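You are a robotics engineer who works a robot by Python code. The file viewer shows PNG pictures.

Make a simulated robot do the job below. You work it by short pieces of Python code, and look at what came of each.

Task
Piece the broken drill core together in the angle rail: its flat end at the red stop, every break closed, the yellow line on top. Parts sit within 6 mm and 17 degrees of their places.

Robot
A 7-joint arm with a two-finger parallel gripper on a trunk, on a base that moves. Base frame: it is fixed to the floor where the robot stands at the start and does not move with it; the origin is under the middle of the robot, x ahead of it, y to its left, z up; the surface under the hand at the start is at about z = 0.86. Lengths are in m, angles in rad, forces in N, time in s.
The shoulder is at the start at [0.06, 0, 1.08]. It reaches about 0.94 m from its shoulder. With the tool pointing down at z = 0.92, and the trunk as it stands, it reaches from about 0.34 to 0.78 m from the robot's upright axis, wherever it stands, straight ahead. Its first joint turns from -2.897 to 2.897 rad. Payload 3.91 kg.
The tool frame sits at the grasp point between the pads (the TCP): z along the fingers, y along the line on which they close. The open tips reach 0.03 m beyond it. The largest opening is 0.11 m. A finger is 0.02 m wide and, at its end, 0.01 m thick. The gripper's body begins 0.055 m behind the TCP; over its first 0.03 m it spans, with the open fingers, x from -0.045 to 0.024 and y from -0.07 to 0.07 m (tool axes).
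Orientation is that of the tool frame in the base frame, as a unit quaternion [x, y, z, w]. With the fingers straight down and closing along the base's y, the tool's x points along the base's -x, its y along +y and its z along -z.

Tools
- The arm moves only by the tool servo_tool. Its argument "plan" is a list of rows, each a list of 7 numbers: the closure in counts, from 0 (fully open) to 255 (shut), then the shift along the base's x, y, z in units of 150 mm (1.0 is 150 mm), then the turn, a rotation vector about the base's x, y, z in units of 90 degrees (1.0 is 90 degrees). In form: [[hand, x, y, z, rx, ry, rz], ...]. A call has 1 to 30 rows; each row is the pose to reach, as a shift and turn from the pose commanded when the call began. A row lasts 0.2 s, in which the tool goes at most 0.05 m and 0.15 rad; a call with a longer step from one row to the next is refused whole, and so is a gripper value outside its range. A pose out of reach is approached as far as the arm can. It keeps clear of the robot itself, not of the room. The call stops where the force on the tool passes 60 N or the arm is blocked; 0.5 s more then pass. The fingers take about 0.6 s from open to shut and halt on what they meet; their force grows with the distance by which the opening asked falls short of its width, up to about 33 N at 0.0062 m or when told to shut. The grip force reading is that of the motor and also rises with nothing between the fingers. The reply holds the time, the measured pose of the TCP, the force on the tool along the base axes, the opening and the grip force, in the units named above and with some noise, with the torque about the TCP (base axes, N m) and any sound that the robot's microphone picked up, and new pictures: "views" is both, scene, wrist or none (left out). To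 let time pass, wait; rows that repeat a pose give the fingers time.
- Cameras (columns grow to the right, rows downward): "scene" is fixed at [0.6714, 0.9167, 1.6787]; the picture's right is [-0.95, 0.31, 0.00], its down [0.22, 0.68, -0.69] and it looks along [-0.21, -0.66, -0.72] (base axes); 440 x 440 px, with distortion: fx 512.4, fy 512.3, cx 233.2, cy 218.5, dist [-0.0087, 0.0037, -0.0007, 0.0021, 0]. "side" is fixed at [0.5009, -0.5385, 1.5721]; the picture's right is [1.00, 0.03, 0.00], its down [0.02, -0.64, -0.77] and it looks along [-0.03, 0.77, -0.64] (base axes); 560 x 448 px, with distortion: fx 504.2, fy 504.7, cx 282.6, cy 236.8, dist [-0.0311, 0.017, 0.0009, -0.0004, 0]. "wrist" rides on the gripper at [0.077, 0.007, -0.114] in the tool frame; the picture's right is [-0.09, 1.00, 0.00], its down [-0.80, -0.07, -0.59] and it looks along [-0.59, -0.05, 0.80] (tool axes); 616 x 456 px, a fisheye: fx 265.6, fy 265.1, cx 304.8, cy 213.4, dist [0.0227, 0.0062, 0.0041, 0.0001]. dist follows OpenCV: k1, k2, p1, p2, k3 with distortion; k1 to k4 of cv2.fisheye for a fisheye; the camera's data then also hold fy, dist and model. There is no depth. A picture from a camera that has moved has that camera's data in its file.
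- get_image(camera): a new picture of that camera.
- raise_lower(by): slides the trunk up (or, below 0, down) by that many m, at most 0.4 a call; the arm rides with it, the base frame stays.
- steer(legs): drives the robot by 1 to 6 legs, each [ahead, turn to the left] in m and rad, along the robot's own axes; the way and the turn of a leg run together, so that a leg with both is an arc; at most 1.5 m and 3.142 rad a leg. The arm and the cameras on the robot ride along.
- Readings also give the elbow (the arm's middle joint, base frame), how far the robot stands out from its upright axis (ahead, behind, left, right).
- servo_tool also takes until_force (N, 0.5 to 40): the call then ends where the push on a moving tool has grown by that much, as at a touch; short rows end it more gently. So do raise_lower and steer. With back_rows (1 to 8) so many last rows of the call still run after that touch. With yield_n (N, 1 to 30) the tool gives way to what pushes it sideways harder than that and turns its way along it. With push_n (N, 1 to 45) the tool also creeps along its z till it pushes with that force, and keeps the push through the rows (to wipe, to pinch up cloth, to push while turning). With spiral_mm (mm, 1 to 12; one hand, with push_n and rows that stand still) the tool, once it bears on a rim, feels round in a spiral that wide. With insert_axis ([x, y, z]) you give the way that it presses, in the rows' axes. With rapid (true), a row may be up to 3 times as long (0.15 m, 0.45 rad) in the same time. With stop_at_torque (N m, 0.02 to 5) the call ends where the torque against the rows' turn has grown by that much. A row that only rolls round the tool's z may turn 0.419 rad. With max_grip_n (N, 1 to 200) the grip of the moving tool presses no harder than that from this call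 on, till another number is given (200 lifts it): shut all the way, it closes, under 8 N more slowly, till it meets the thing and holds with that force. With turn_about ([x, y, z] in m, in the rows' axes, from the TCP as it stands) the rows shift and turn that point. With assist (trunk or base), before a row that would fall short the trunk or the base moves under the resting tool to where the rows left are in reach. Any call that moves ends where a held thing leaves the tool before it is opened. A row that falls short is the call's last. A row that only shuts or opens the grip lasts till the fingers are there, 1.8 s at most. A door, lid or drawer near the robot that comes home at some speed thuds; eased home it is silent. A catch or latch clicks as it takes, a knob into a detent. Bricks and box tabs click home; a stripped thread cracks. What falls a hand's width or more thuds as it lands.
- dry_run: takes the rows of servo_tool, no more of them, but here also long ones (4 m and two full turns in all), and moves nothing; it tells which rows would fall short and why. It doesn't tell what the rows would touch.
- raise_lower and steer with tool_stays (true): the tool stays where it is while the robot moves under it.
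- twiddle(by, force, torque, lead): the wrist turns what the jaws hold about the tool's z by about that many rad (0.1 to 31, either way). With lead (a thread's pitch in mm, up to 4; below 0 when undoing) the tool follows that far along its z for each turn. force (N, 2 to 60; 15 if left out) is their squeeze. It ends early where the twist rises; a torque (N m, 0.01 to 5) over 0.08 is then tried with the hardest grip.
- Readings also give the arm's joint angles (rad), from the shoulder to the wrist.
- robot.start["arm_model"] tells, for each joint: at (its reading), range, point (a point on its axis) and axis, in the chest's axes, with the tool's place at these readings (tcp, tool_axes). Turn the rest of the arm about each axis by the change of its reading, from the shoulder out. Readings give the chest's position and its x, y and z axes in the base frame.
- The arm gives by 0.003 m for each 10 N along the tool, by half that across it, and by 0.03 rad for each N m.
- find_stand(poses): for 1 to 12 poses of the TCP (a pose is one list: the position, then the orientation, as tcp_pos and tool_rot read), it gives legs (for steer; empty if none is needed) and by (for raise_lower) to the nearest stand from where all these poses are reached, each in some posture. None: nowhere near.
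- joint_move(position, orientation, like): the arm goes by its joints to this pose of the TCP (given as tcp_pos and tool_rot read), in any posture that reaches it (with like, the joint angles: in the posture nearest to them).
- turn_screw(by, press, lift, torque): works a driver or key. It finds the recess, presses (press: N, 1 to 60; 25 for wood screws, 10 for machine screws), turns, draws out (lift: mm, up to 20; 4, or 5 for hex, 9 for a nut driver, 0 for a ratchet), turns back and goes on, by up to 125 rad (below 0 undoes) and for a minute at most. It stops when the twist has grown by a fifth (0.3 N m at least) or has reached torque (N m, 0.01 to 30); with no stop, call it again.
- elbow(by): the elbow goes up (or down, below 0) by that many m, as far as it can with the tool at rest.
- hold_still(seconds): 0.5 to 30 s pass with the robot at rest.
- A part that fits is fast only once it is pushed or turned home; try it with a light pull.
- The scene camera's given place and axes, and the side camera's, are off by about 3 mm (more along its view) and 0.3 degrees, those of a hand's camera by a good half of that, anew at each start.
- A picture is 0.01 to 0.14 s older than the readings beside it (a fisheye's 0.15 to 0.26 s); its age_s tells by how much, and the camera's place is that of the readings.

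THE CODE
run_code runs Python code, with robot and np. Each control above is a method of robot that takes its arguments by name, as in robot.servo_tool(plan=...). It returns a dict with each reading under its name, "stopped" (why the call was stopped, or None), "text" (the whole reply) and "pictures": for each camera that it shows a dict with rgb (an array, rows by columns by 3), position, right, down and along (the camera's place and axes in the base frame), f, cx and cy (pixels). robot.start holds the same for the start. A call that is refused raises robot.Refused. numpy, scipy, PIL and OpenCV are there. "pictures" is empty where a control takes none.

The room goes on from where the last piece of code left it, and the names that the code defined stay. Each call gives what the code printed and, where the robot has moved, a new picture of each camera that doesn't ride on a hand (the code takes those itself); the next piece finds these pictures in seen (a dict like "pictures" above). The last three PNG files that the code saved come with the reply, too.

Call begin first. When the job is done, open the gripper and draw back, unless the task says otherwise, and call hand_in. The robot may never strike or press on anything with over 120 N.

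Request:
begin()

```text
The code runs in /workdir/runs/start0.
t: 0.0
tcp_pos: [0.3459, 0.2212, 1.2109]
tool_rot: [-0.001, 1.0, -0.001, 0.0]
wrist_force: [-0.5, 0.4, -0.8]
wrist_torque: [-0.03, 0.04, 0.0]
opening: 0.1099
finger_force: 0.0
joint angles: [-0.668, -0.063, -0.01, 1.873, 0.0, 1.332, 0.66]
elbow: [0.0726, 0.0094, 1.4621]
trunk travel left (down, up): [-0.525, 0.085]
robot x, y, heading: [0.0014, 0.002, 0.002]
stands out: [0.401, 0.25, 0.292, 0.258]
chest position: [0.0001, -0.0006, 1.0797]
chest axes: [[1.0, 0.0, 0.0], [0.0, 1.0, -0.0001], [0.0, 0.0001, 1.0]]
at 0 s; pictures: scene, side
```

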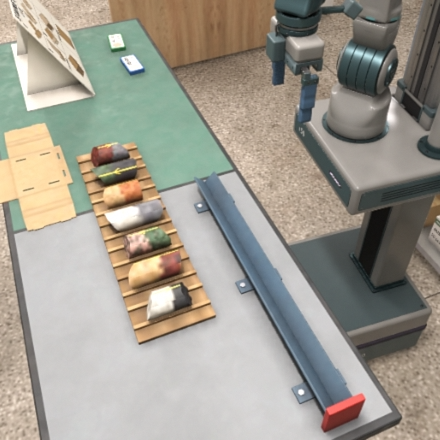

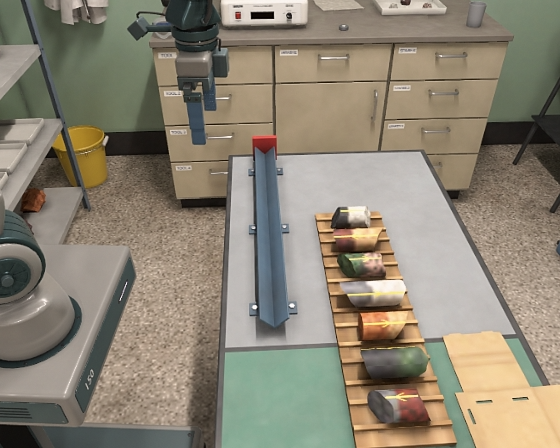

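```python
import cv2, numpy as np
from PIL import Image
print(robot.start.keys())
print(robot.start['arm_model'])
def save(a,name,s=1,box=None):
    if box is not None:
        a=a[box[1]:box[3],box[0]:box[2]]
    if s!=1: a=cv2.resize(a,None,fx=s,fy=s,interpolation=cv2.INTER_CUBIC)
    Image.fromarray(a).save(name)
P=robot.start['pictures']
for k in P: print(k,{kk:v for kk,v in P[k].items() if kk!='rgb'})
save(P['scene']['rgb'],'a.png',4,(50,120,290,370))
save(P['side']['rgb'],'b.png',4,(230,180,470,448))
r=robot.get_image(camera='wrist')
print(r.keys())
w=r['pictures']['wrist']
print({kk:v for kk,v in w.items() if kk!='rgb'})
save(w['rgb'],'c.png',2)
```

```text
dict_keys(['stopped', 'text', 't', 'tcp_pos', 'tool_rot', 'wrist_force', 'wrist_torque', 'opening', 'finger_force', 'joint angles', 'elbow', 'trunk travel left (down, up)', 'robot x, y, heading', 'stands out', 'chest position', 'chest axes', 'pictures', 'arm_model'])
{'at': [-0.66881, -0.06336, -0.00995, 1.87291, -0.0007, 1.33221, 0.65904], 'range': [[-2.86234, 2.86234], [-1.46608, 2.05949], [-2.56563, 2.56563], [0.03491, 2.56563], [-2.86234, 2.86234], [-2.00713, 2.00713], [-3.00197, 3.00197]], 'point': [[0.06, -0.0001, -0.1599], [0.06, -0.0001, 0.0001], [0.0543, -0.0046, 0.1138], [0.0709, 0.008, 0.3817], [0.1641, 0.0801, 0.3919], [0.3469, 0.2217, 0.3357], [0.3469, 0.2217, 0.2657]], 'axis': [[0.0, 0.0001, -1.0], [-0.62, 0.7846, 0.0001], [-0.0497, -0.0394, 0.998], [-0.6122, 0.7907, 0.0007], [0.7682, 0.595, -0.2364], [-0.6123, 0.7906, 0.0], [0.0, 0.0, -1.0]], 'slides': [False, False, False, False, False, False, False], 'tcp': [0.3469, 0.2217, 0.1307], 'tool_axes': [[-1.0, 0.0, 0.0], [0.0, 1.0, 0.0], [0.0, 0.0, -1.0]]}
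scene {'position': array([0.6714, 0.9167, 1.6787]), 'right': array([-0.9512,  0.3086,  0.    ]), 'down': array([ 0.222 ,  0.6842, -0.6947]), 'along': array([-0.2144, -0.6608, -0.7193]), 'f': 512.4, 'cx': 233.2, 'cy': 218.5, 'fy': 512.3, 'dist': array([-0.0087,  0.0037, -0.0007,  0.0021,  0.    ]), 'model': 'radial', 'age_s': 0.114}
wrist {'position': array([0.2696, 0.2292, 1.3243]), 'right': array([8.840e-02, 9.961e-01, 8.000e-04]), 'down': array([ 0.8011, -0.0717,  0.5943]), 'along': array([ 0.592 , -0.0519, -0.8042]), 'f': 265.6, 'cx': 304.8, 'cy': 213.4, 'fy': 265.1, 'dist': array([0.0227, 0.0062, 0.0041, 0.0001]), 'model': 'fisheye', 'age_s': 0.243}
side {'position': array([ 0.5009, -0.5385,  1.5721]), 'right': array([0.9994, 0.0339, 0.    ]), 'down': array([ 0.0216, -0.6354, -0.7719]), 'along': array([-0.0262,  0.7714, -0.6358]), 'f': 504.2, 'cx': 282.6, 'cy': 236.8, 'fy': 504.7, 'dist': array([-0.0311,  0.017 ,  0.0009, -0.0004,  0.    ]), 'model': 'radial', 'age_s': 0.069}
dict_keys(['stopped', 'text', 'taken', 'pictures'])
{'position': array([0.2696, 0.2292, 1.3243]), 'right': array([8.840e-02, 9.961e-01, 8.000e-04]), 'down': array([ 0.8011, -0.0717,  0.5943]), 'along': array([ 0.592 , -0.0519, -0.8042]), 'f': 265.6, 'cx': 304.8, 'cy': 213.4, 'fy': 265.1, 'dist': array([0.0227, 0.0062, 0.0041, 0.0001]), 'model': 'fisheye', 'age_s': 0.243}
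at 0 s; pictures: a.png, b.png, c.png
```

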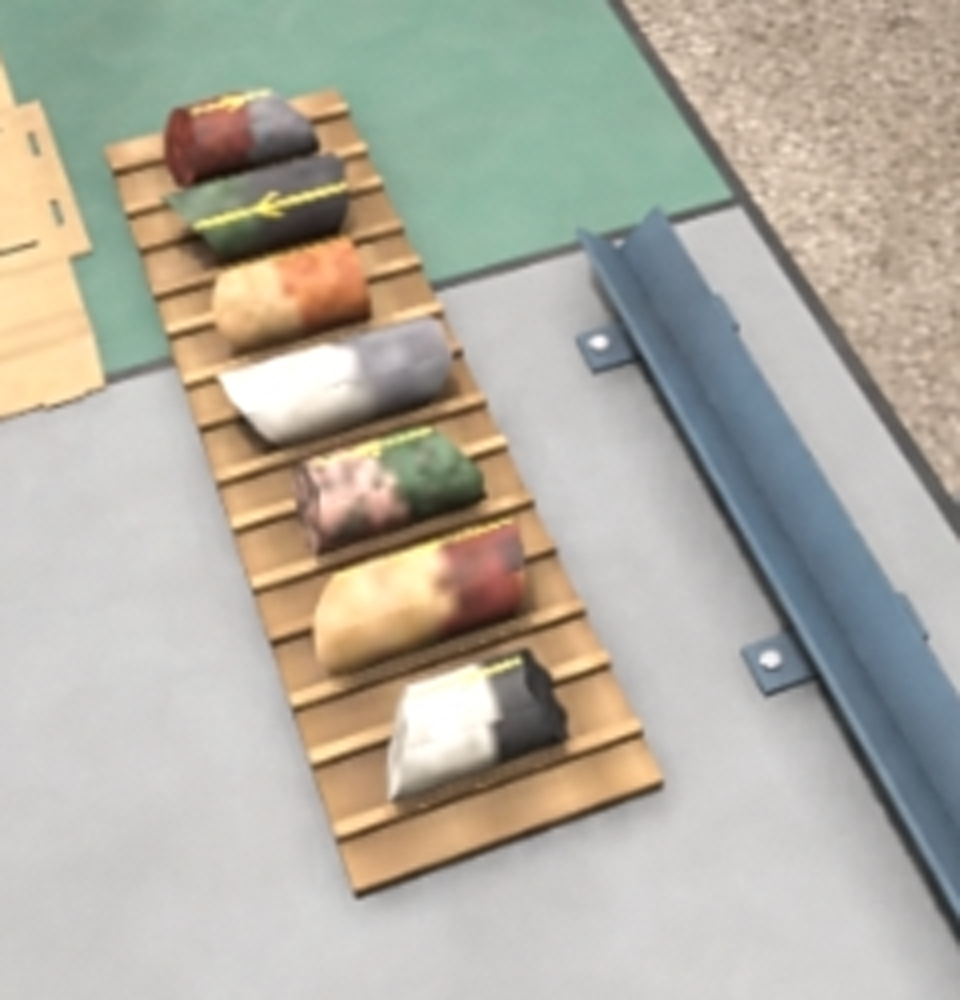

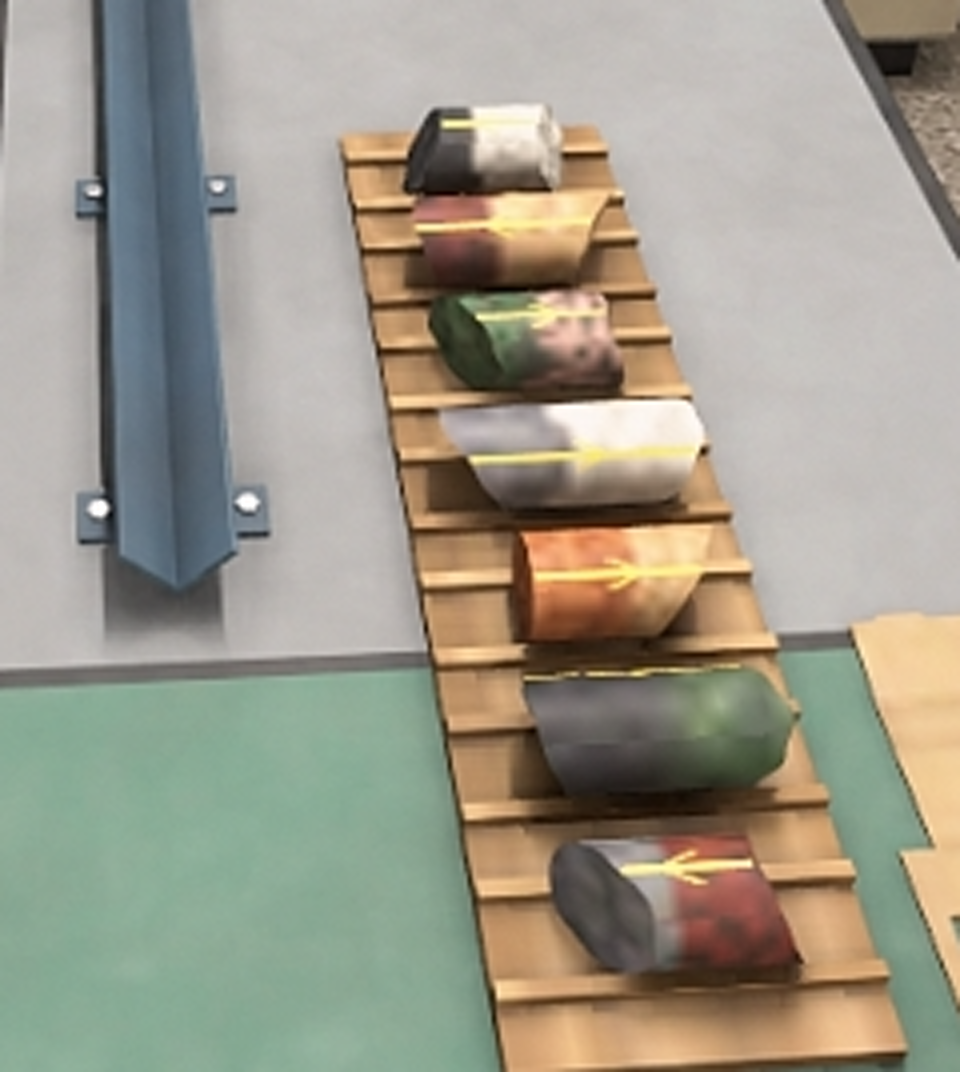

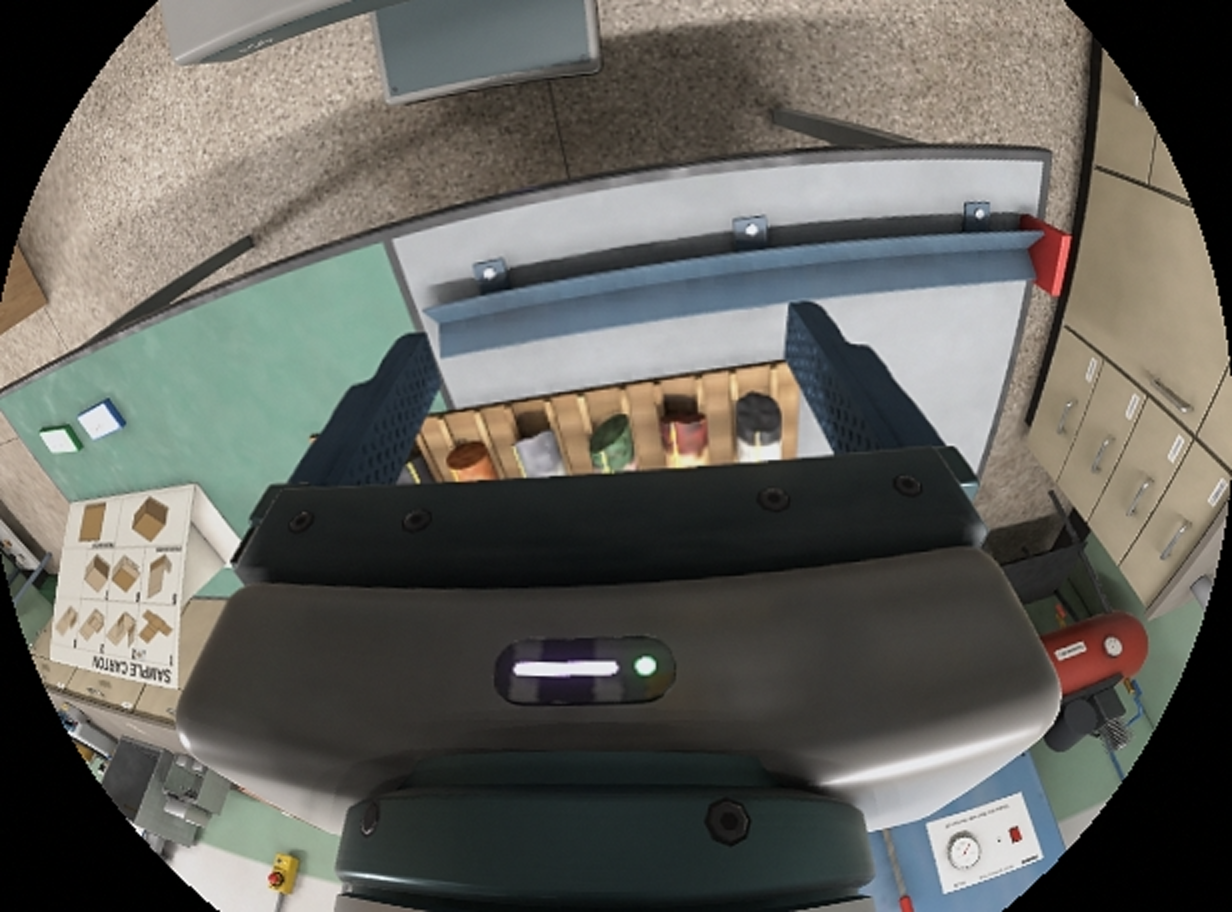

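```python
from scipy.spatial.transform import Rotation as Rot
from scipy.optimize import least_squares
def camR(c): return np.array([c['right'],c['down'],c['along']])
def Kmat(c): return np.array([[c['f'],0,c['cx']],[0,c['fy'],c['cy']],[0,0,1.]])
def proj(c,X):
    X=np.atleast_2d(np.array(X,float)); p=(X-c['position'])@camR(c).T
    d=c['dist']
    if c['model']=='fisheye':
        r=np.hypot(p[:,0],p[:,1])+1e-12; th=np.arctan2(r,p[:,2])
        td=th*(1+d[0]*th**2+d[1]*th**4+d[2]*th**6+d[3]*th**8)
        x=p[:,0]/r*td; y=p[:,1]/r*td
    else:
        a=p[:,0]/p[:,2]; b=p[:,1]/p[:,2]; r2=a*a+b*b
        k=1+d[0]*r2+d[1]*r2**2+d[4]*r2**3
        x=a*k+2*d[2]*a*b+d[3]*(r2+2*a*a); y=b*k+d[2]*(r2+2*b*b)+2*d[3]*a*b
    return np.stack([c['f']*x+c['cx'],c['fy']*y+c['cy']],1)
def ray(c,uv):
    uv=np.atleast_2d(np.array(uv,float))
    if c['model']=='fisheye':
        x=(uv[:,0]-c['cx'])/c['f']; y=(uv[:,1]-c['cy'])/c['fy']; td=np.hypot(x,y)+1e-12; th=td.copy(); d=c['dist']
        for i in range(20): th=td/(1+d[0]*th**2+d[1]*th**4+d[2]*th**6+d[3]*th**8)
        v=np.stack([np.sin(th)*x/td,np.sin(th)*y/td,np.cos(th)],1)
    else:
        n=cv2.undistortPoints(uv.reshape(-1,1,2),Kmat(c),c['dist']).reshape(-1,2)
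        v=np.c_[n,np.ones(len(n))]; v/=np.linalg.norm(v,axis=1)[:,None]
    return v@camR(c)
def onz(c,uv,z):
    v=ray(c,uv); t=(z-c['position'][2])/v[:,2]
    return c['position']+v*t[:,None]
def tri(obs):
    A=np.zeros((3,3)); b=np.zeros(3)
    for c,uv in obs:
        v=ray(c,uv)[0]; M=np.eye(3)-np.outer(v,v); A+=M; b+=M@c['position']
    X=np.linalg.solve(A,b)
    return X,[np.round(proj(c,X)[0]-uv,1) for c,uv in obs]
np.set_printoptions(precision=4,suppress=True,linewidth=160)
sc,sd=P['scene'],P['side']
def A(u,v): return (50+(u+.5)/4-.5,120+(v+.5)/4-.5)
def B(u,v): return (230+(u+.5)/4-.5,180+(v+.5)/4-.5)
def C(u,v): return ((u+.5)/2-.5,(v+.5)/2-.5)
print('bolt near +x',tri([(sc,A(598,343)),(sd,B(248,501))]))
print('bolt mid +x',tri([(sc,A(770,660)),(sd,B(217,186))]))
print('rail end +x top',tri([(sc,A(580,230)),(sd,B(238,550)),(w,C(441,356))]))
print('rail end -x top',tri([(sc,A(660,209)),(sd,B(119,556)),(w,C(425,311))]))
print('tray corner',tri([(sc,A(660,780)),(sd,B(341,134))]))
print('tray corner',tri([(sc,A(357,888)),(sd,B(598,127))]))
print('bolts -x',tri([(sd,B(98,509)),(w,C(489,273))]),tri([(sd,B(93,190)),(w,C(751,229))]))
for nm,uv in dict(p1=(485,150),p2=(505,238),p3=(530,338),p4=(580,452),p5=(605,582),p6=(660,730),p7=(675,903)).items():
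    print(nm,onz(sd,B(*uv),0.895))
save(P['scene']['rgb'],'a.png',5,(260,320,420,440))
save(P['side']['rgb'],'b.png',6,(220,120,320,260))
```

```text
bolt near +x (array([0.4934, 0.1122, 0.8711]), [array([-1.1,  0.2]), array([-1.3, -0.2])])
bolt mid +x (array([0.4716, 0.3505, 0.871 ]), [array([-1. ,  0.3]), array([-0.9, -0.2])])
rail end +x top (array([0.4867, 0.0527, 0.9027]), [array([-1.3,  0.6]), array([-3.2,  0.2]), array([0.3, 1.4])])
rail end -x top (array([0.4375, 0.0489, 0.9026]), [array([-1. ,  0.5]), array([-1.7, -0.3]), array([-0.2,  0.3])])
tray corner (array([0.5421, 0.4004, 0.8717]), [array([-1. ,  0.2]), array([-0.8, -0.1])])
tray corner (array([0.6892, 0.4123, 0.8715]), [array([-2.6,  0.2]), array([-2., -0.])])
bolts -x (array([0.4234, 0.106 , 0.868 ]), [array([-1.1,  0.4]), array([0.5, 1.1])]) (array([0.4018, 0.3437, 0.8694]), [array([-1.1,  0.6]), array([0.7, 1.4])])
p1 [[0.6221 0.3567 0.895 ]]
p2 [[0.6272 0.2806 0.895 ]]
p3 [[0.6336 0.2033 0.895 ]]
p4 [[0.65   0.1254 0.895 ]]
p5 [[0.6526 0.0469 0.895 ]]
p6 [[ 0.666  -0.0308  0.895 ]]
p7 [[ 0.661 -0.11   0.895]]
at 0 s; pictures: a.png, b.png
```

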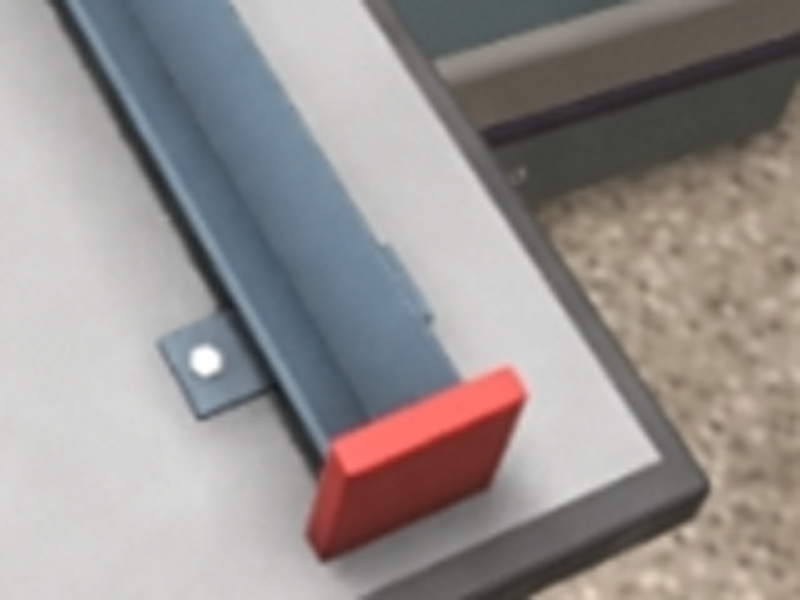

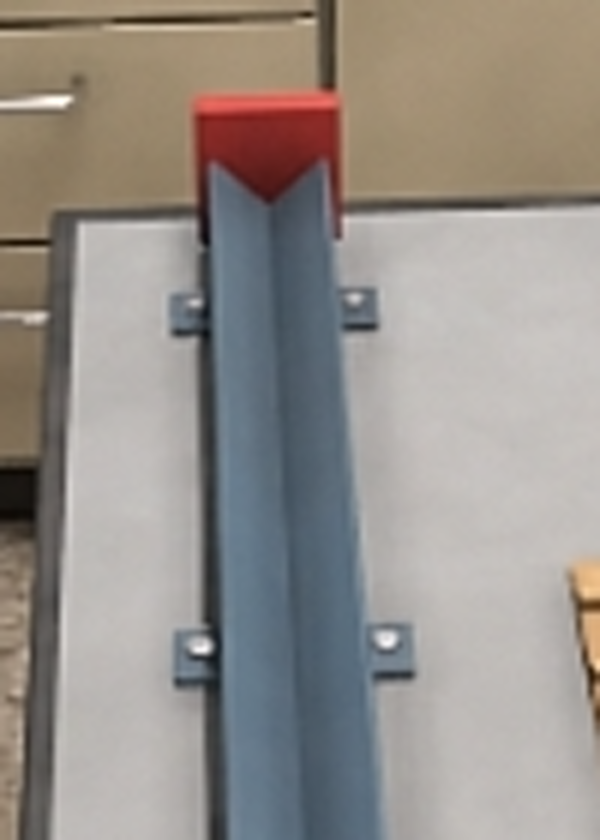

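```python
import pickle
R0=Rot.from_quat([0,1,0,0])
class S: pass
st=S(); st.p=np.array([0.3459,0.2212,1.2109]); st.R=R0; st.g=0; st.last=None
def show(r):
    print('t',r['t'],'tcp',np.array(r['tcp_pos']),'rotdev(deg)',np.round(np.degrees((Rot.from_quat(r['tool_rot'])*st.R.inv()).as_rotvec()),2),'F',r['wrist_force'],'T',r['wrist_torque'],'open',r['opening'],'ff',r['finger_force'],'stop',r['stopped'])
    print('   q',r['joint angles'], [l for l in r['text'].split('\n') if 'sound' in l.lower() or 'short' in l.lower() or 'heard' in l.lower()])
def rows_to(p,R,g=None,step=0.035,astep=0.11,hold=0,p0=None,Rr0=None):
    g=st.g if g is None else g
    dp=np.array(p)-st.p; rv=(R*st.R.inv()).as_rotvec()
    n=max(1,int(np.ceil(np.linalg.norm(dp)/step)),int(np.ceil(np.linalg.norm(rv)/astep)))
    return n,dp,rv,g
def move(p=None,R=None,g=None,step=0.035,astep=0.11,hold=0,quiet=False,**kw):
    p=st.p.copy() if p is None else np.array(p,float); R=st.R if R is None else R
    n,dp,rv,g=rows_to(p,R,g,step,astep)
    done=0
    while done<n:
        m=min(n-done,30-hold)
        plan=[[int(g)]+list(dp*(i+1)/n/0.15)+list(rv*(i+1)/n/(np.pi/2)) for i in range(m)]
        if done+m==n: plan+=[plan[-1]]*hold
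        r=robot.servo_tool(plan=[[float(x) if j else int(x) for j,x in enumerate(row)] for row in plan],**kw)
        st.g=g; st.last=r
        if r['stopped']:
            st.p=np.array(r['tcp_pos']); st.R=Rot.from_quat(r['tool_rot']); show(r); return r
        st.p=st.p+dp*m/n; st.R=Rot.from_rotvec(rv*m/n)*st.R; done+=m
    if not quiet: show(r)
    return r
def dry(p,R):
    dp=np.array(p)-st.p; rv=(R*st.R.inv()).as_rotvec()
    r=robot.dry_run(plan=[[int(st.g)]+[float(x) for x in dp/0.15]+[float(x) for x in rv/(np.pi/2)]])
    return r['text']
def Rz(d): return Rot.from_euler('z',d,degrees=True)
def Rx(d): return Rot.from_euler('x',d,degrees=True)
def Ry(d): return Rot.from_euler('y',d,degrees=True)
shots={}
def snap(name,cam='wrist',wait=0.5):
    if wait: st.last=robot.hold_still(seconds=wait)
    c=robot.get_image(camera=cam)['pictures'][cam]; c['tcp']=np.array(st.last['tcp_pos']); c['rot']=np.array(st.last['tool_rot']); shots[name]=c
    return c
for p,R in [((0.70,0.357,0.98),Rz(5)*R0),((0.62,0.357,0.92),Rz(5)*R0),((0.415,0.60,0.93),Rz(95)*R0),((0.415,0.60,0.93),Rz(-85)*R0),((0.46,0.1,0.93),Rz(95)*R0),((0.46,0.1,0.93),Rz(-85)*R0)]:
    print(p,dry(p,R))
```

```text
(0.7, 0.357, 0.98) would fall short: row 1 (row 1: the arm is stretched; short by 0.01 m and 0.0 rad; no clear posture reaches the last pose from here; it does with the base 0.1 m ahead and 0.0 to the left; it does with the tool turned by [0.401, -0.332, 0.0] rad about the base axes; with assist the robot looks for a place from which the rows are in reach)
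(0.62, 0.357, 0.92) every row is in reach
(0.415, 0.6, 0.93) every row is in reach
(0.415, 0.6, 0.93) every row is in reach
(0.46, 0.1, 0.93) every row is in reach
(0.46, 0.1, 0.93) every row is in reach
at 0 s; pictures: scene, side
```

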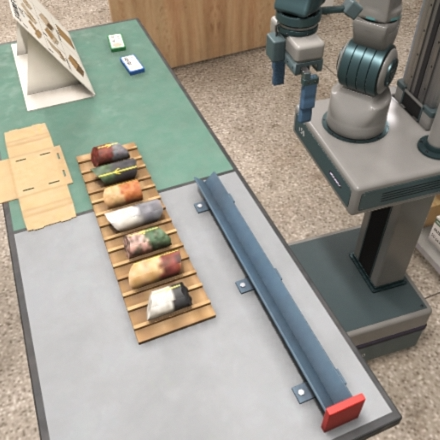

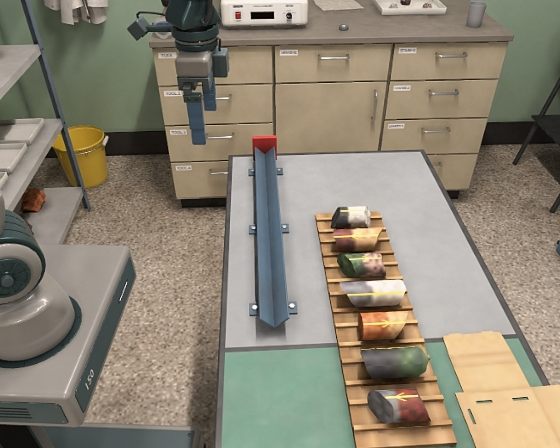

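```python
r=move((0.66,0.047,1.05),Rz(5)*R0)
r=move((0.68,0.049,0.985))
c=snap('p5a'); save(c['rgb'],'c.png',2)
print(st.last['text'])
```

```text
t 3.0 tcp [0.6575 0.0446 1.0476] rotdev(deg) [-0.01  0.34 -0.07] F [0.2, -0.3, 0.5] T [0.0, 0.01, -0.01] open 0.1099 ff 0.1 stop None
   q [-0.182, 0.67, -0.173, 1.312, 0.115, 1.173, -0.087] []
t 3.9 tcp [0.6791 0.0487 0.9846] rotdev(deg) [-0.01  0.23 -0.07] F [-0.6, 0.0, 0.0] T [0.0, -0.01, 0.02] open 0.1099 ff 0.1 stop None
   q [-0.169, 0.792, -0.159, 1.278, 0.127, 1.086, -0.089] []
t: 4.4
tcp_pos: [0.6792, 0.0489, 0.9845]
tool_rot: [-0.043, 0.999, 0.0, -0.002]
wrist_force: [0.6, 0.1, -0.5]
mean force: [0.22, 0.01, 0.23]
wrist_torque: [0.02, -0.02, 0.02]
opening: 0.1099
finger_force: 0.1
joint angles: [-0.169, 0.791, -0.159, 1.279, 0.127, 1.082, -0.089]
elbow: [0.3539, 0.0419, 1.3205]
trunk travel left (down, up): [-0.525, 0.085]
robot x, y, heading: [0.0014, 0.002, 0.002]
stands out: [0.726, 0.25, 0.258, 0.258]
chest position: [0.0002, -0.0007, 1.0797]
chest axes: [[1.0, 0.0, -0.0001], [0.0, 1.0, -0.0001], [0.0001, 0.0001, 1.0]]
at 4 s; pictures: scene, side, c.png
```

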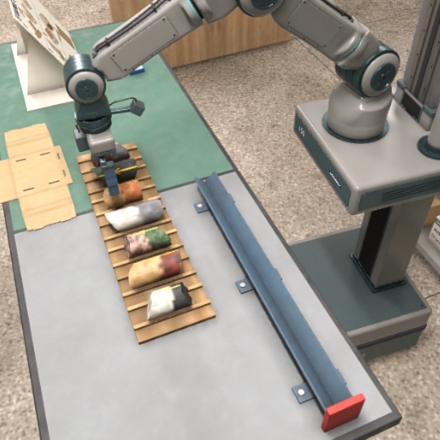

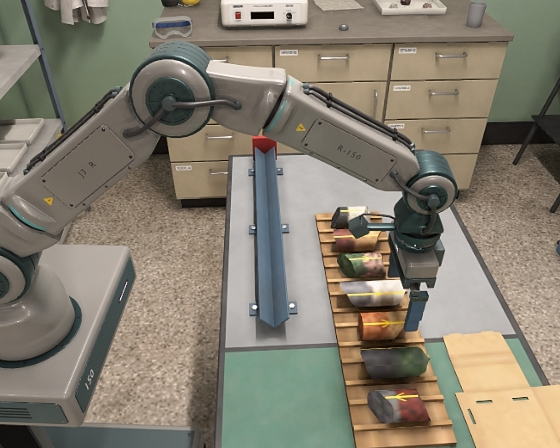

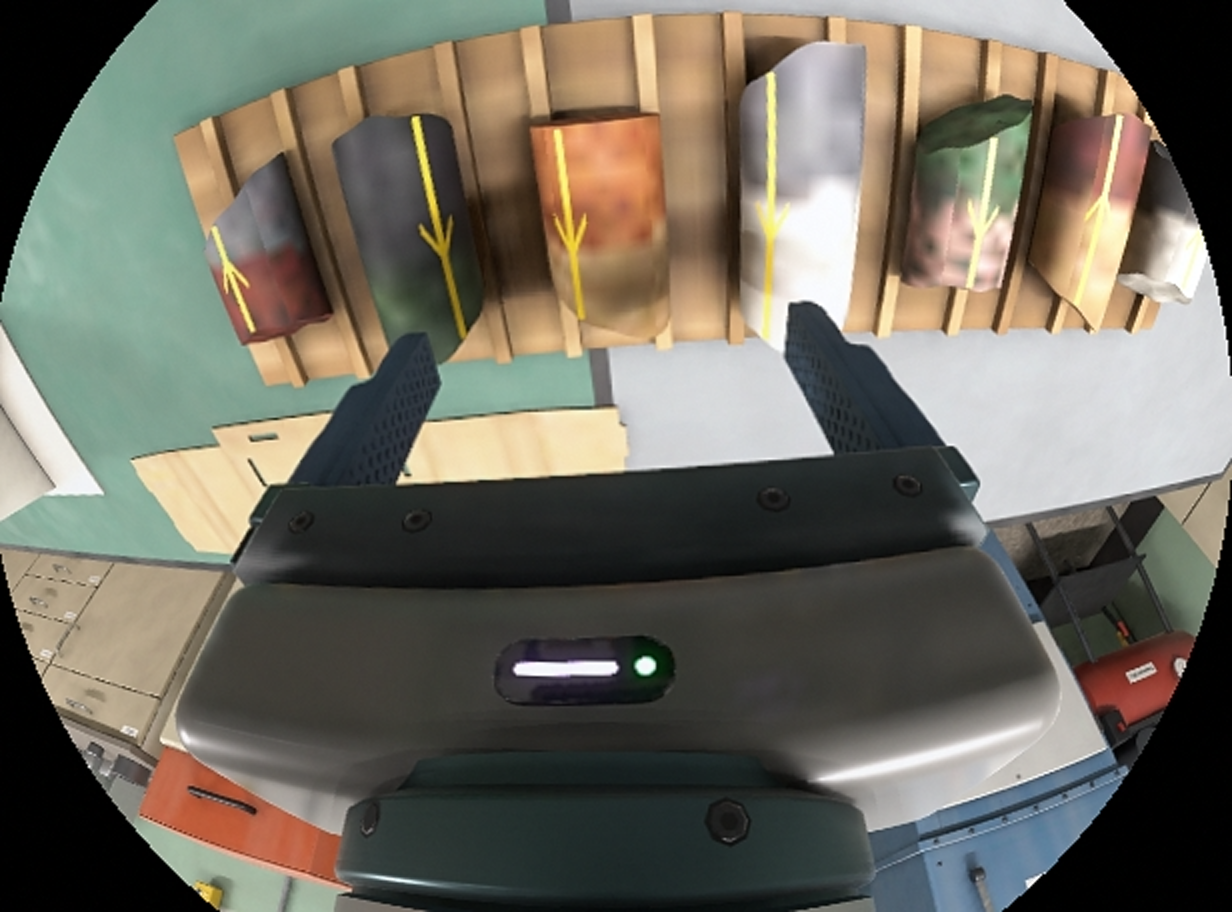

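```python
ang=np.radians(5.0)
U=np.array([np.cos(ang),np.sin(ang),0]); V=np.array([-np.sin(ang),np.cos(ang),0]); Z=np.array([0,0,1.])
pc={1:(0.6221,0.3567),2:(0.6272,0.2806),3:(0.6336,0.2033),4:(0.65,0.1254),5:(0.6526,0.0469),6:(0.666,-0.0308),7:(0.661,-0.11)}
def ortho(c,center,ex,ey,wx,wy,res=0.00025):
    # plane image: columns along ex, rows along ey
    a=np.arange(-wx/2,wx/2,res); b=np.arange(-wy/2,wy/2,res)
    aa,bb=np.meshgrid(a,b); X=np.array(center)+aa.reshape(-1,1)*ex+bb.reshape(-1,1)*ey
    uv=proj(c,X).astype(np.float32).reshape(aa.shape+(2,))
    return cv2.remap(c['rgb'],uv[...,0],uv[...,1],cv2.INTER_CUBIC)
for k in [7,6,5,4,3,2,1]:
    p=np.array([pc[k][0],pc[k][1],0.975])+U*(0.045 if k>2 else 0.03)
    move(p,quiet=True); c=snap('top%d'%k)
    print(k,c['tcp'],c['position'])
ims=[ortho(shots['top%d'%k],(pc[k][0],pc[k][1],0.895),U,-V,0.15,0.08) for k in range(1,8)]
save(np.vstack(ims[:4]),'a.png'); save(np.vstack(ims[4:]),'b.png')
```

```text
7 [ 0.7079 -0.1034  0.9754] [ 0.6311 -0.1035  1.0887]
6 [ 0.712  -0.0263  0.976 ] [ 0.6346 -0.0252  1.0883]
5 [0.6992 0.05   0.9758] [0.6221 0.0506 1.0887]
4 [0.6955 0.1312 0.974 ] [0.6178 0.1302 1.0894]
3 [0.68   0.2097 0.9748] [0.6032 0.2085 1.0882]
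2 [0.6592 0.2843 0.9742] [0.5812 0.2843 1.0901]
1 [0.652  0.3608 0.9763] [0.5749 0.3598 1.0899]
at 16 s; pictures: scene, side, a.png, b.png
```

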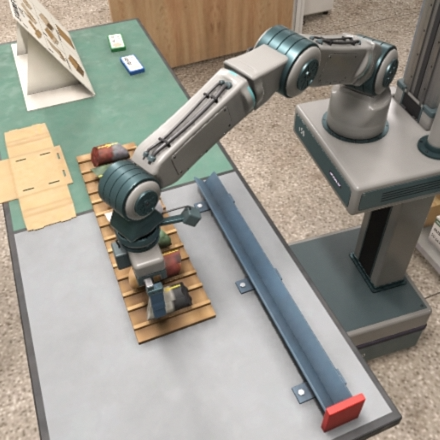

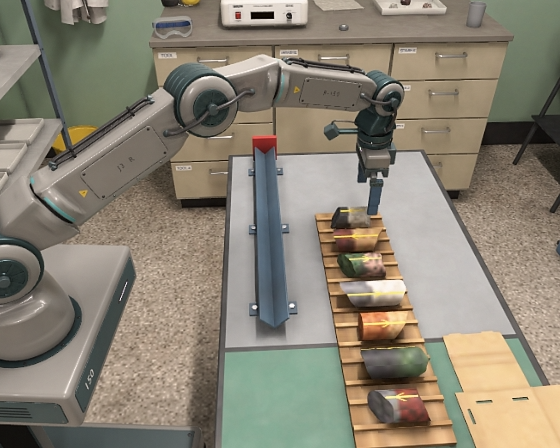

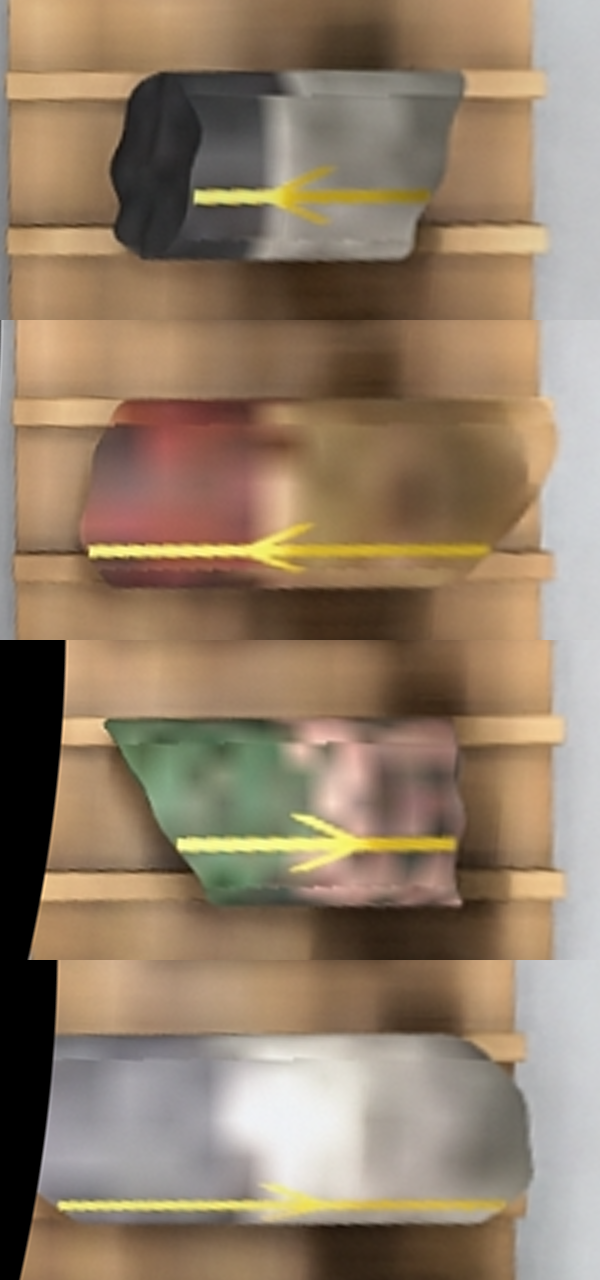

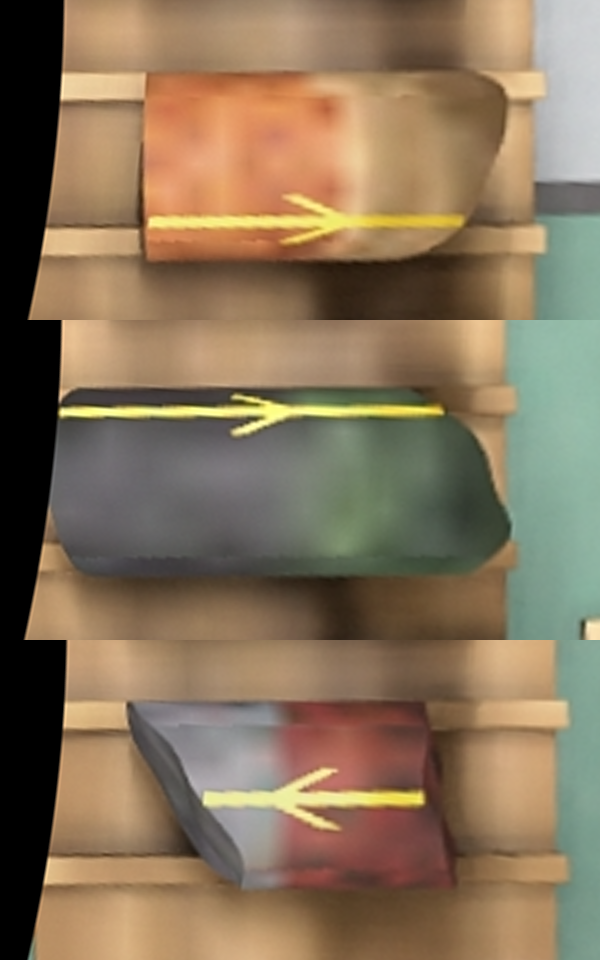

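```python
rowsim=[]
for k in range(1,8):
    ims=[]
    for j in (k-1,k,k+1):
        if 1<=j<=7: ims.append(ortho(shots['top%d'%j],(pc[k][0],pc[k][1],0.895),U,-V,0.14,0.08,res=0.0004))
        else: ims.append(np.zeros((200,350,3),np.uint8))
    rowsim.append(np.hstack([im[:200,:350] for im in ims]))
save(np.vstack(rowsim),'a.png')
def yellow(im):
    f=im.astype(float); r,g,b=f[...,0],f[...,1],f[...,2]
    return (np.minimum(r,g*1.1)-b)
def line_row(c,k,z=0.895,res=0.00025):
    im=ortho(c,(pc[k][0],pc[k][1],z),U,-V,0.05,0.08,res=res)
    y=yellow(im); y=y-cv2.GaussianBlur(y,(1,0),sigmaX=0.01,sigmaY=12)
    pr=np.median(y,axis=1); i=pr.argmax(); lo=max(0,i-10); hi=i+11
    w_=np.clip(pr[lo:hi]-pr[i]*0.4,0,None); ii=(np.arange(lo,min(hi,len(pr)))*w_).sum()/w_.sum()
    return -(ii*res-0.04),pr[i]
lines={}
for k in range(1,8):
    c0=np.array([pc[k][0],pc[k][1],0.895]); Am=[];bm=[]
    for j in range(max(1,k-1),min(7,k+1)+1):
        c=shots['top%d'%j]; dv,s=line_row(c,k)
        cv_=(c['position']-c0)@V; cz=c['position'][2]-0.895
        d=np.array([dv-cv_,-cz]); d/=np.linalg.norm(d); n=np.array([-d[1],d[0]])
        print(k,j,round(dv*1000,1),round(s,1),round(cv_*1000,1))
        if s>20: Am.append(n); bm.append(n@[dv,0])
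    x,res_,_,_=np.linalg.lstsq(np.array(Am),np.array(bm),rcond=None); lines[k]=x
    print('  line',k,x*1000,np.sqrt(res_)*1000)
```

```text
1 1 -9.0 59.3 7.2
1 2 -0.6 26.6 -68.6
  line 1 [-7.4166 19.537 ] []
2 1 -24.8 32.1 83.5
2 2 -17.5 57.5 7.7
2 3 -10.2 11.0 -69.7
  line 2 [-15.3154  17.0677] []
3 2 -20.9 51.5 85.3
3 3 -11.0 49.9 7.8
3 4 -2.9 10.6 -71.4
  line 3 [-8.861  22.0916] []
4 3 -26.7 33.1 86.9
4 4 -21.2 67.8 7.6
4 5 -14.8 55.5 -72.1
  line 4 [-18.9558  13.4644] [0.3088]
5 4 -24.1 45.5 86.0
5 5 -15.3 34.7 6.3
5 6 -8.9 11.4 -70.3
  line 5 [-13.1846  19.252 ] []
6 5 11.1 68.3 84.9
6 6 17.3 62.5 8.3
6 7 24.6 31.0 -69.4
  line 6 [16.8725 15.6021] [0.3372]
7 6 -10.3 62.7 86.8
7 7 0.4 41.2 9.1
  line 7 [ 1.4434 23.3702] []
at 16 s; pictures: a.png
```

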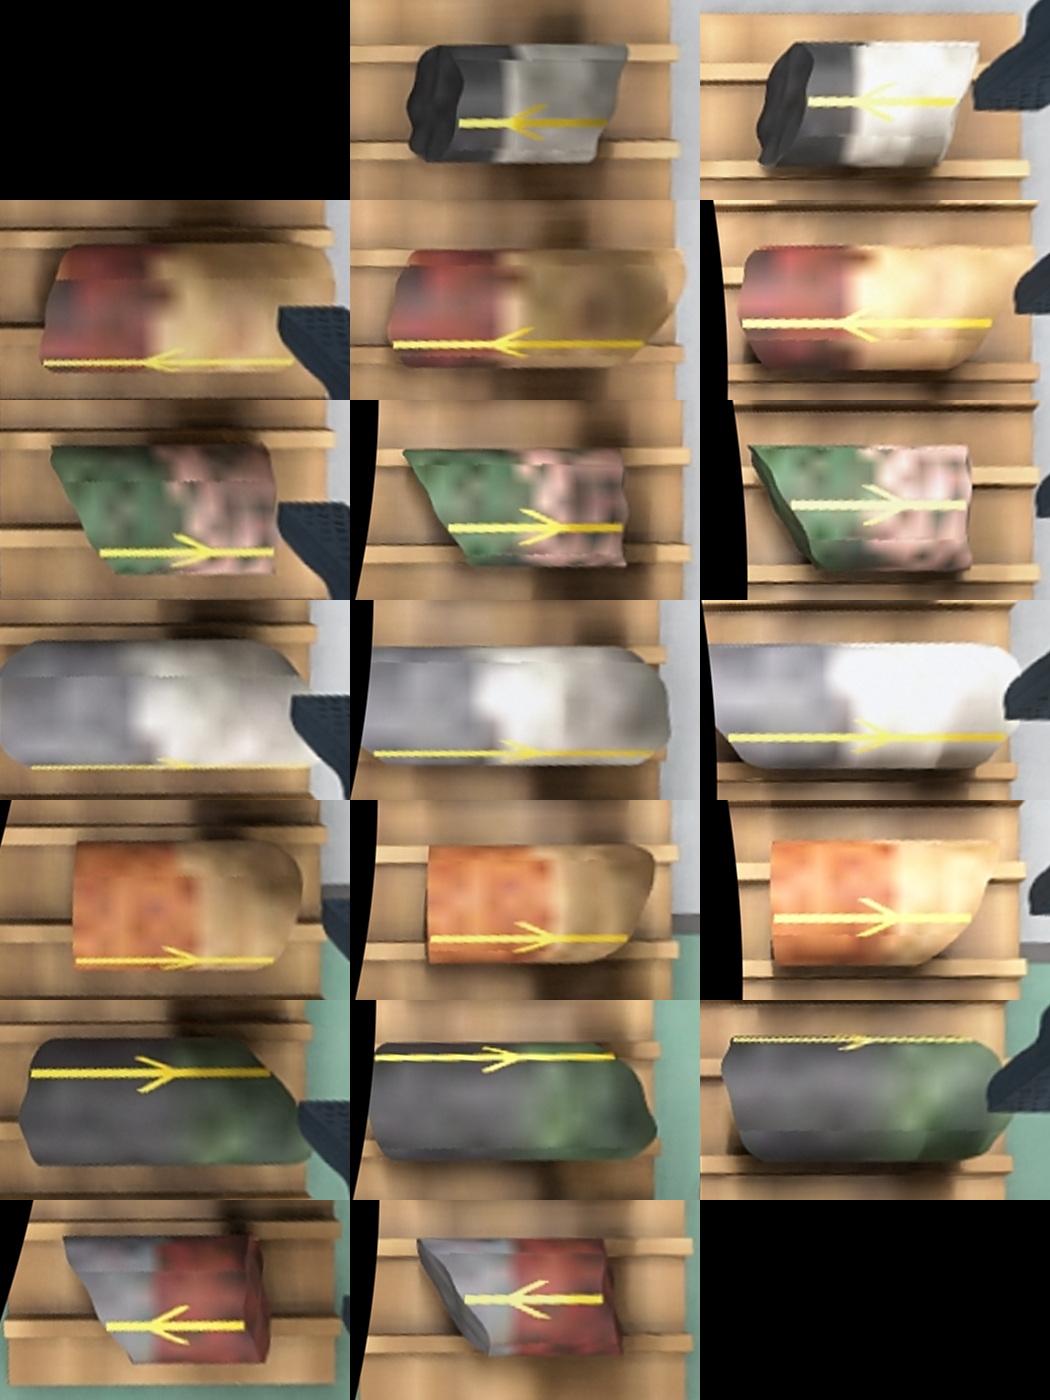

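```python
def railxy(y): return np.array([0.462-(y-0.05)*np.tan(ang),y,0])
move((0.55,0.36,1.03),quiet=True)
move(railxy(0.55)+Z*1.0,Rz(-85)*R0)
c=snap('rA1'); save(c['rgb'],'a.png',2)
move(railxy(0.30)+Z*1.0); c=snap('rA2')
move(railxy(0.05)+Z*1.0); c=snap('rA3'); save(c['rgb'],'b.png',2)
```

```text
t 20.8 tcp [0.4207 0.5513 1.0011] rotdev(deg) [-0.08  0.08  0.11] F [0.0, 0.2, 0.2] T [0.02, 0.0, -0.01] open 0.1099 ff 0.0 stop None
   q [-1.211, 0.923, -0.466, 1.042, 0.387, 1.255, 2.274] []
t 23.4 tcp [0.4379 0.3023 1.0004] rotdev(deg) [-0.01  0.16  0.11] F [0.4, 1.7, 0.8] T [-0.02, -0.04, -0.03] open 0.1099 ff 0.1 stop None
   q [-1.103, 0.496, -0.553, 1.854, 0.33, 0.885, 1.874] []
t 26.0 tcp [0.4636 0.0495 0.999 ] rotdev(deg) [-0.01  0.16  0.11] F [-0.2, -0.5, -1.0] T [0.0, 0.03, 0.02] open 0.1099 ff 0.1 stop None
   q [-0.674, 0.333, -0.642, 2.114, 0.284, 0.778, 1.335] []
at 27 s; pictures: scene, side, a.png, b.png
```

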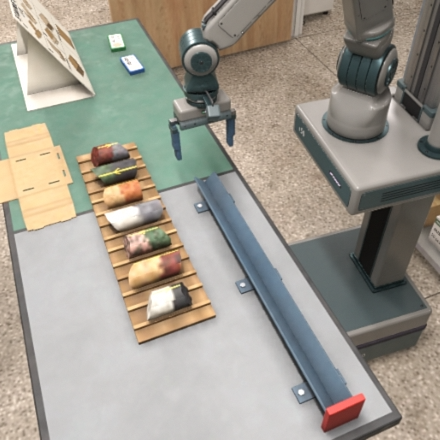

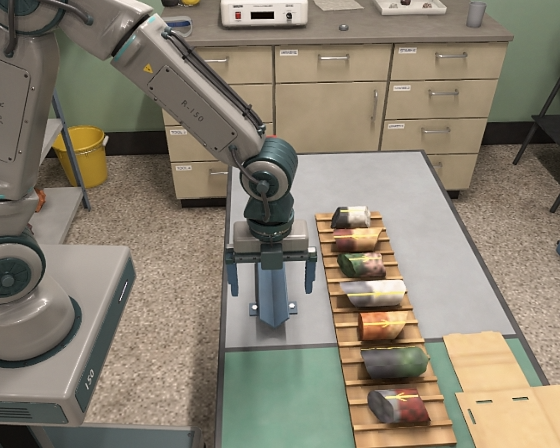

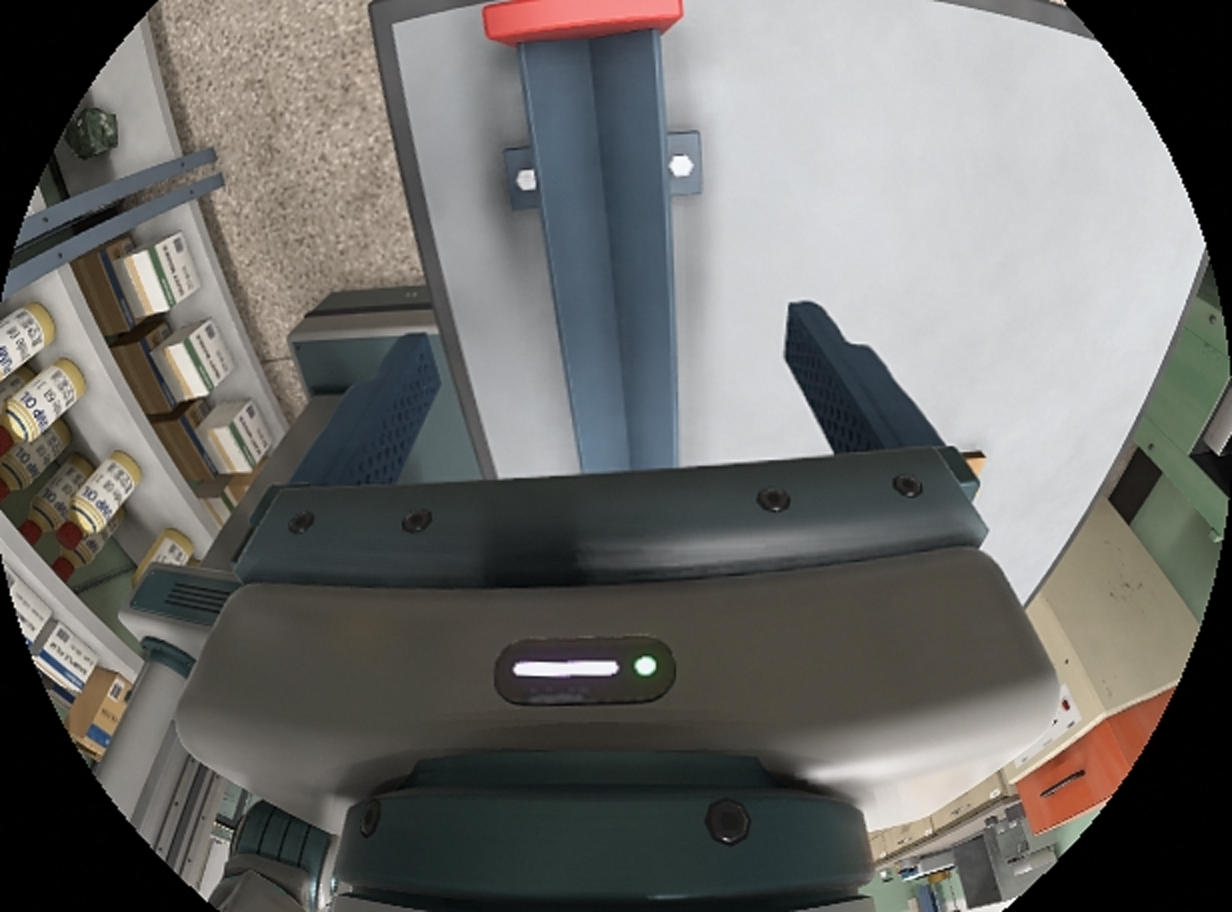

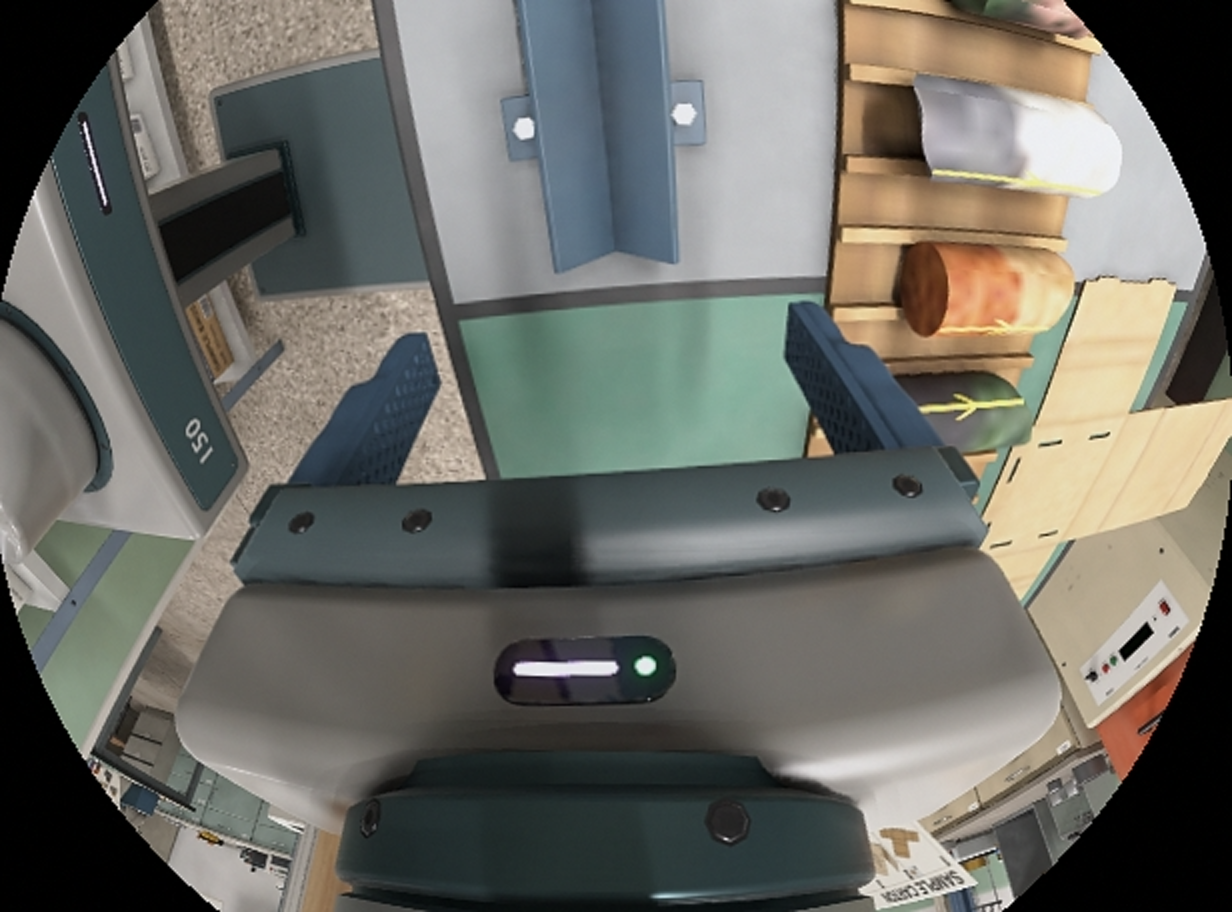

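```python
move(railxy(0.09)+Z*1.01,Rz(5)*R0,quiet=True); c=snap('rC3')
move(railxy(0.14)+Z*1.0,Rz(95)*R0); c=snap('rB3'); save(c['rgb'],'a.png',2)
move(railxy(0.39)+Z*1.0); c=snap('rB2')
move(railxy(0.62)+Z*1.0); c=snap('rB1'); save(c['rgb'],'b.png',2)
ims=[]
for nm,y in [('rA1',0.6),('rB1',0.6),('rA2',0.345),('rB2',0.345),('rA3',0.09),('rB3',0.09)]:
    ims.append(ortho(shots[nm],railxy(y)+Z*0.9,U,-V,0.1,0.14))
save(np.vstack([np.hstack(ims[0::2]),np.hstack(ims[1::2])]),'c.png')
```

```text
t 34.0 tcp [0.4553 0.1406 1.0002] rotdev(deg) [-0.08  0.08  0.35] F [-0.5, -0.5, 0.0] T [-0.01, 0.05, -0.03] open 0.1099 ff 0.0 stop None
   q [-0.326, 0.305, 0.023, 2.072, -0.014, 0.766, -1.306] []
t 36.5 tcp [0.4336 0.3887 1.0024] rotdev(deg) [-0.33  0.15  0.11] F [-0.1, 0.2, 0.1] T [-0.03, 0.0, 0.01] open 0.1099 ff 0.0 stop None
   q [-0.766, 0.564, 0.056, 1.632, -0.04, 0.951, -0.822] []
t 38.9 tcp [0.4112 0.6211 1.    ] rotdev(deg) [-0.33  0.15  0.11] F [0.0, 0.2, 0.4] T [0.02, 0.03, 0.03] open 0.1099 ff 0.1 stop None
   q [-1.037, 1.155, 0.084, 0.506, -0.079, 1.485, -0.583] []
at 39 s; pictures: scene, side, a.png, b.png, c.png
```

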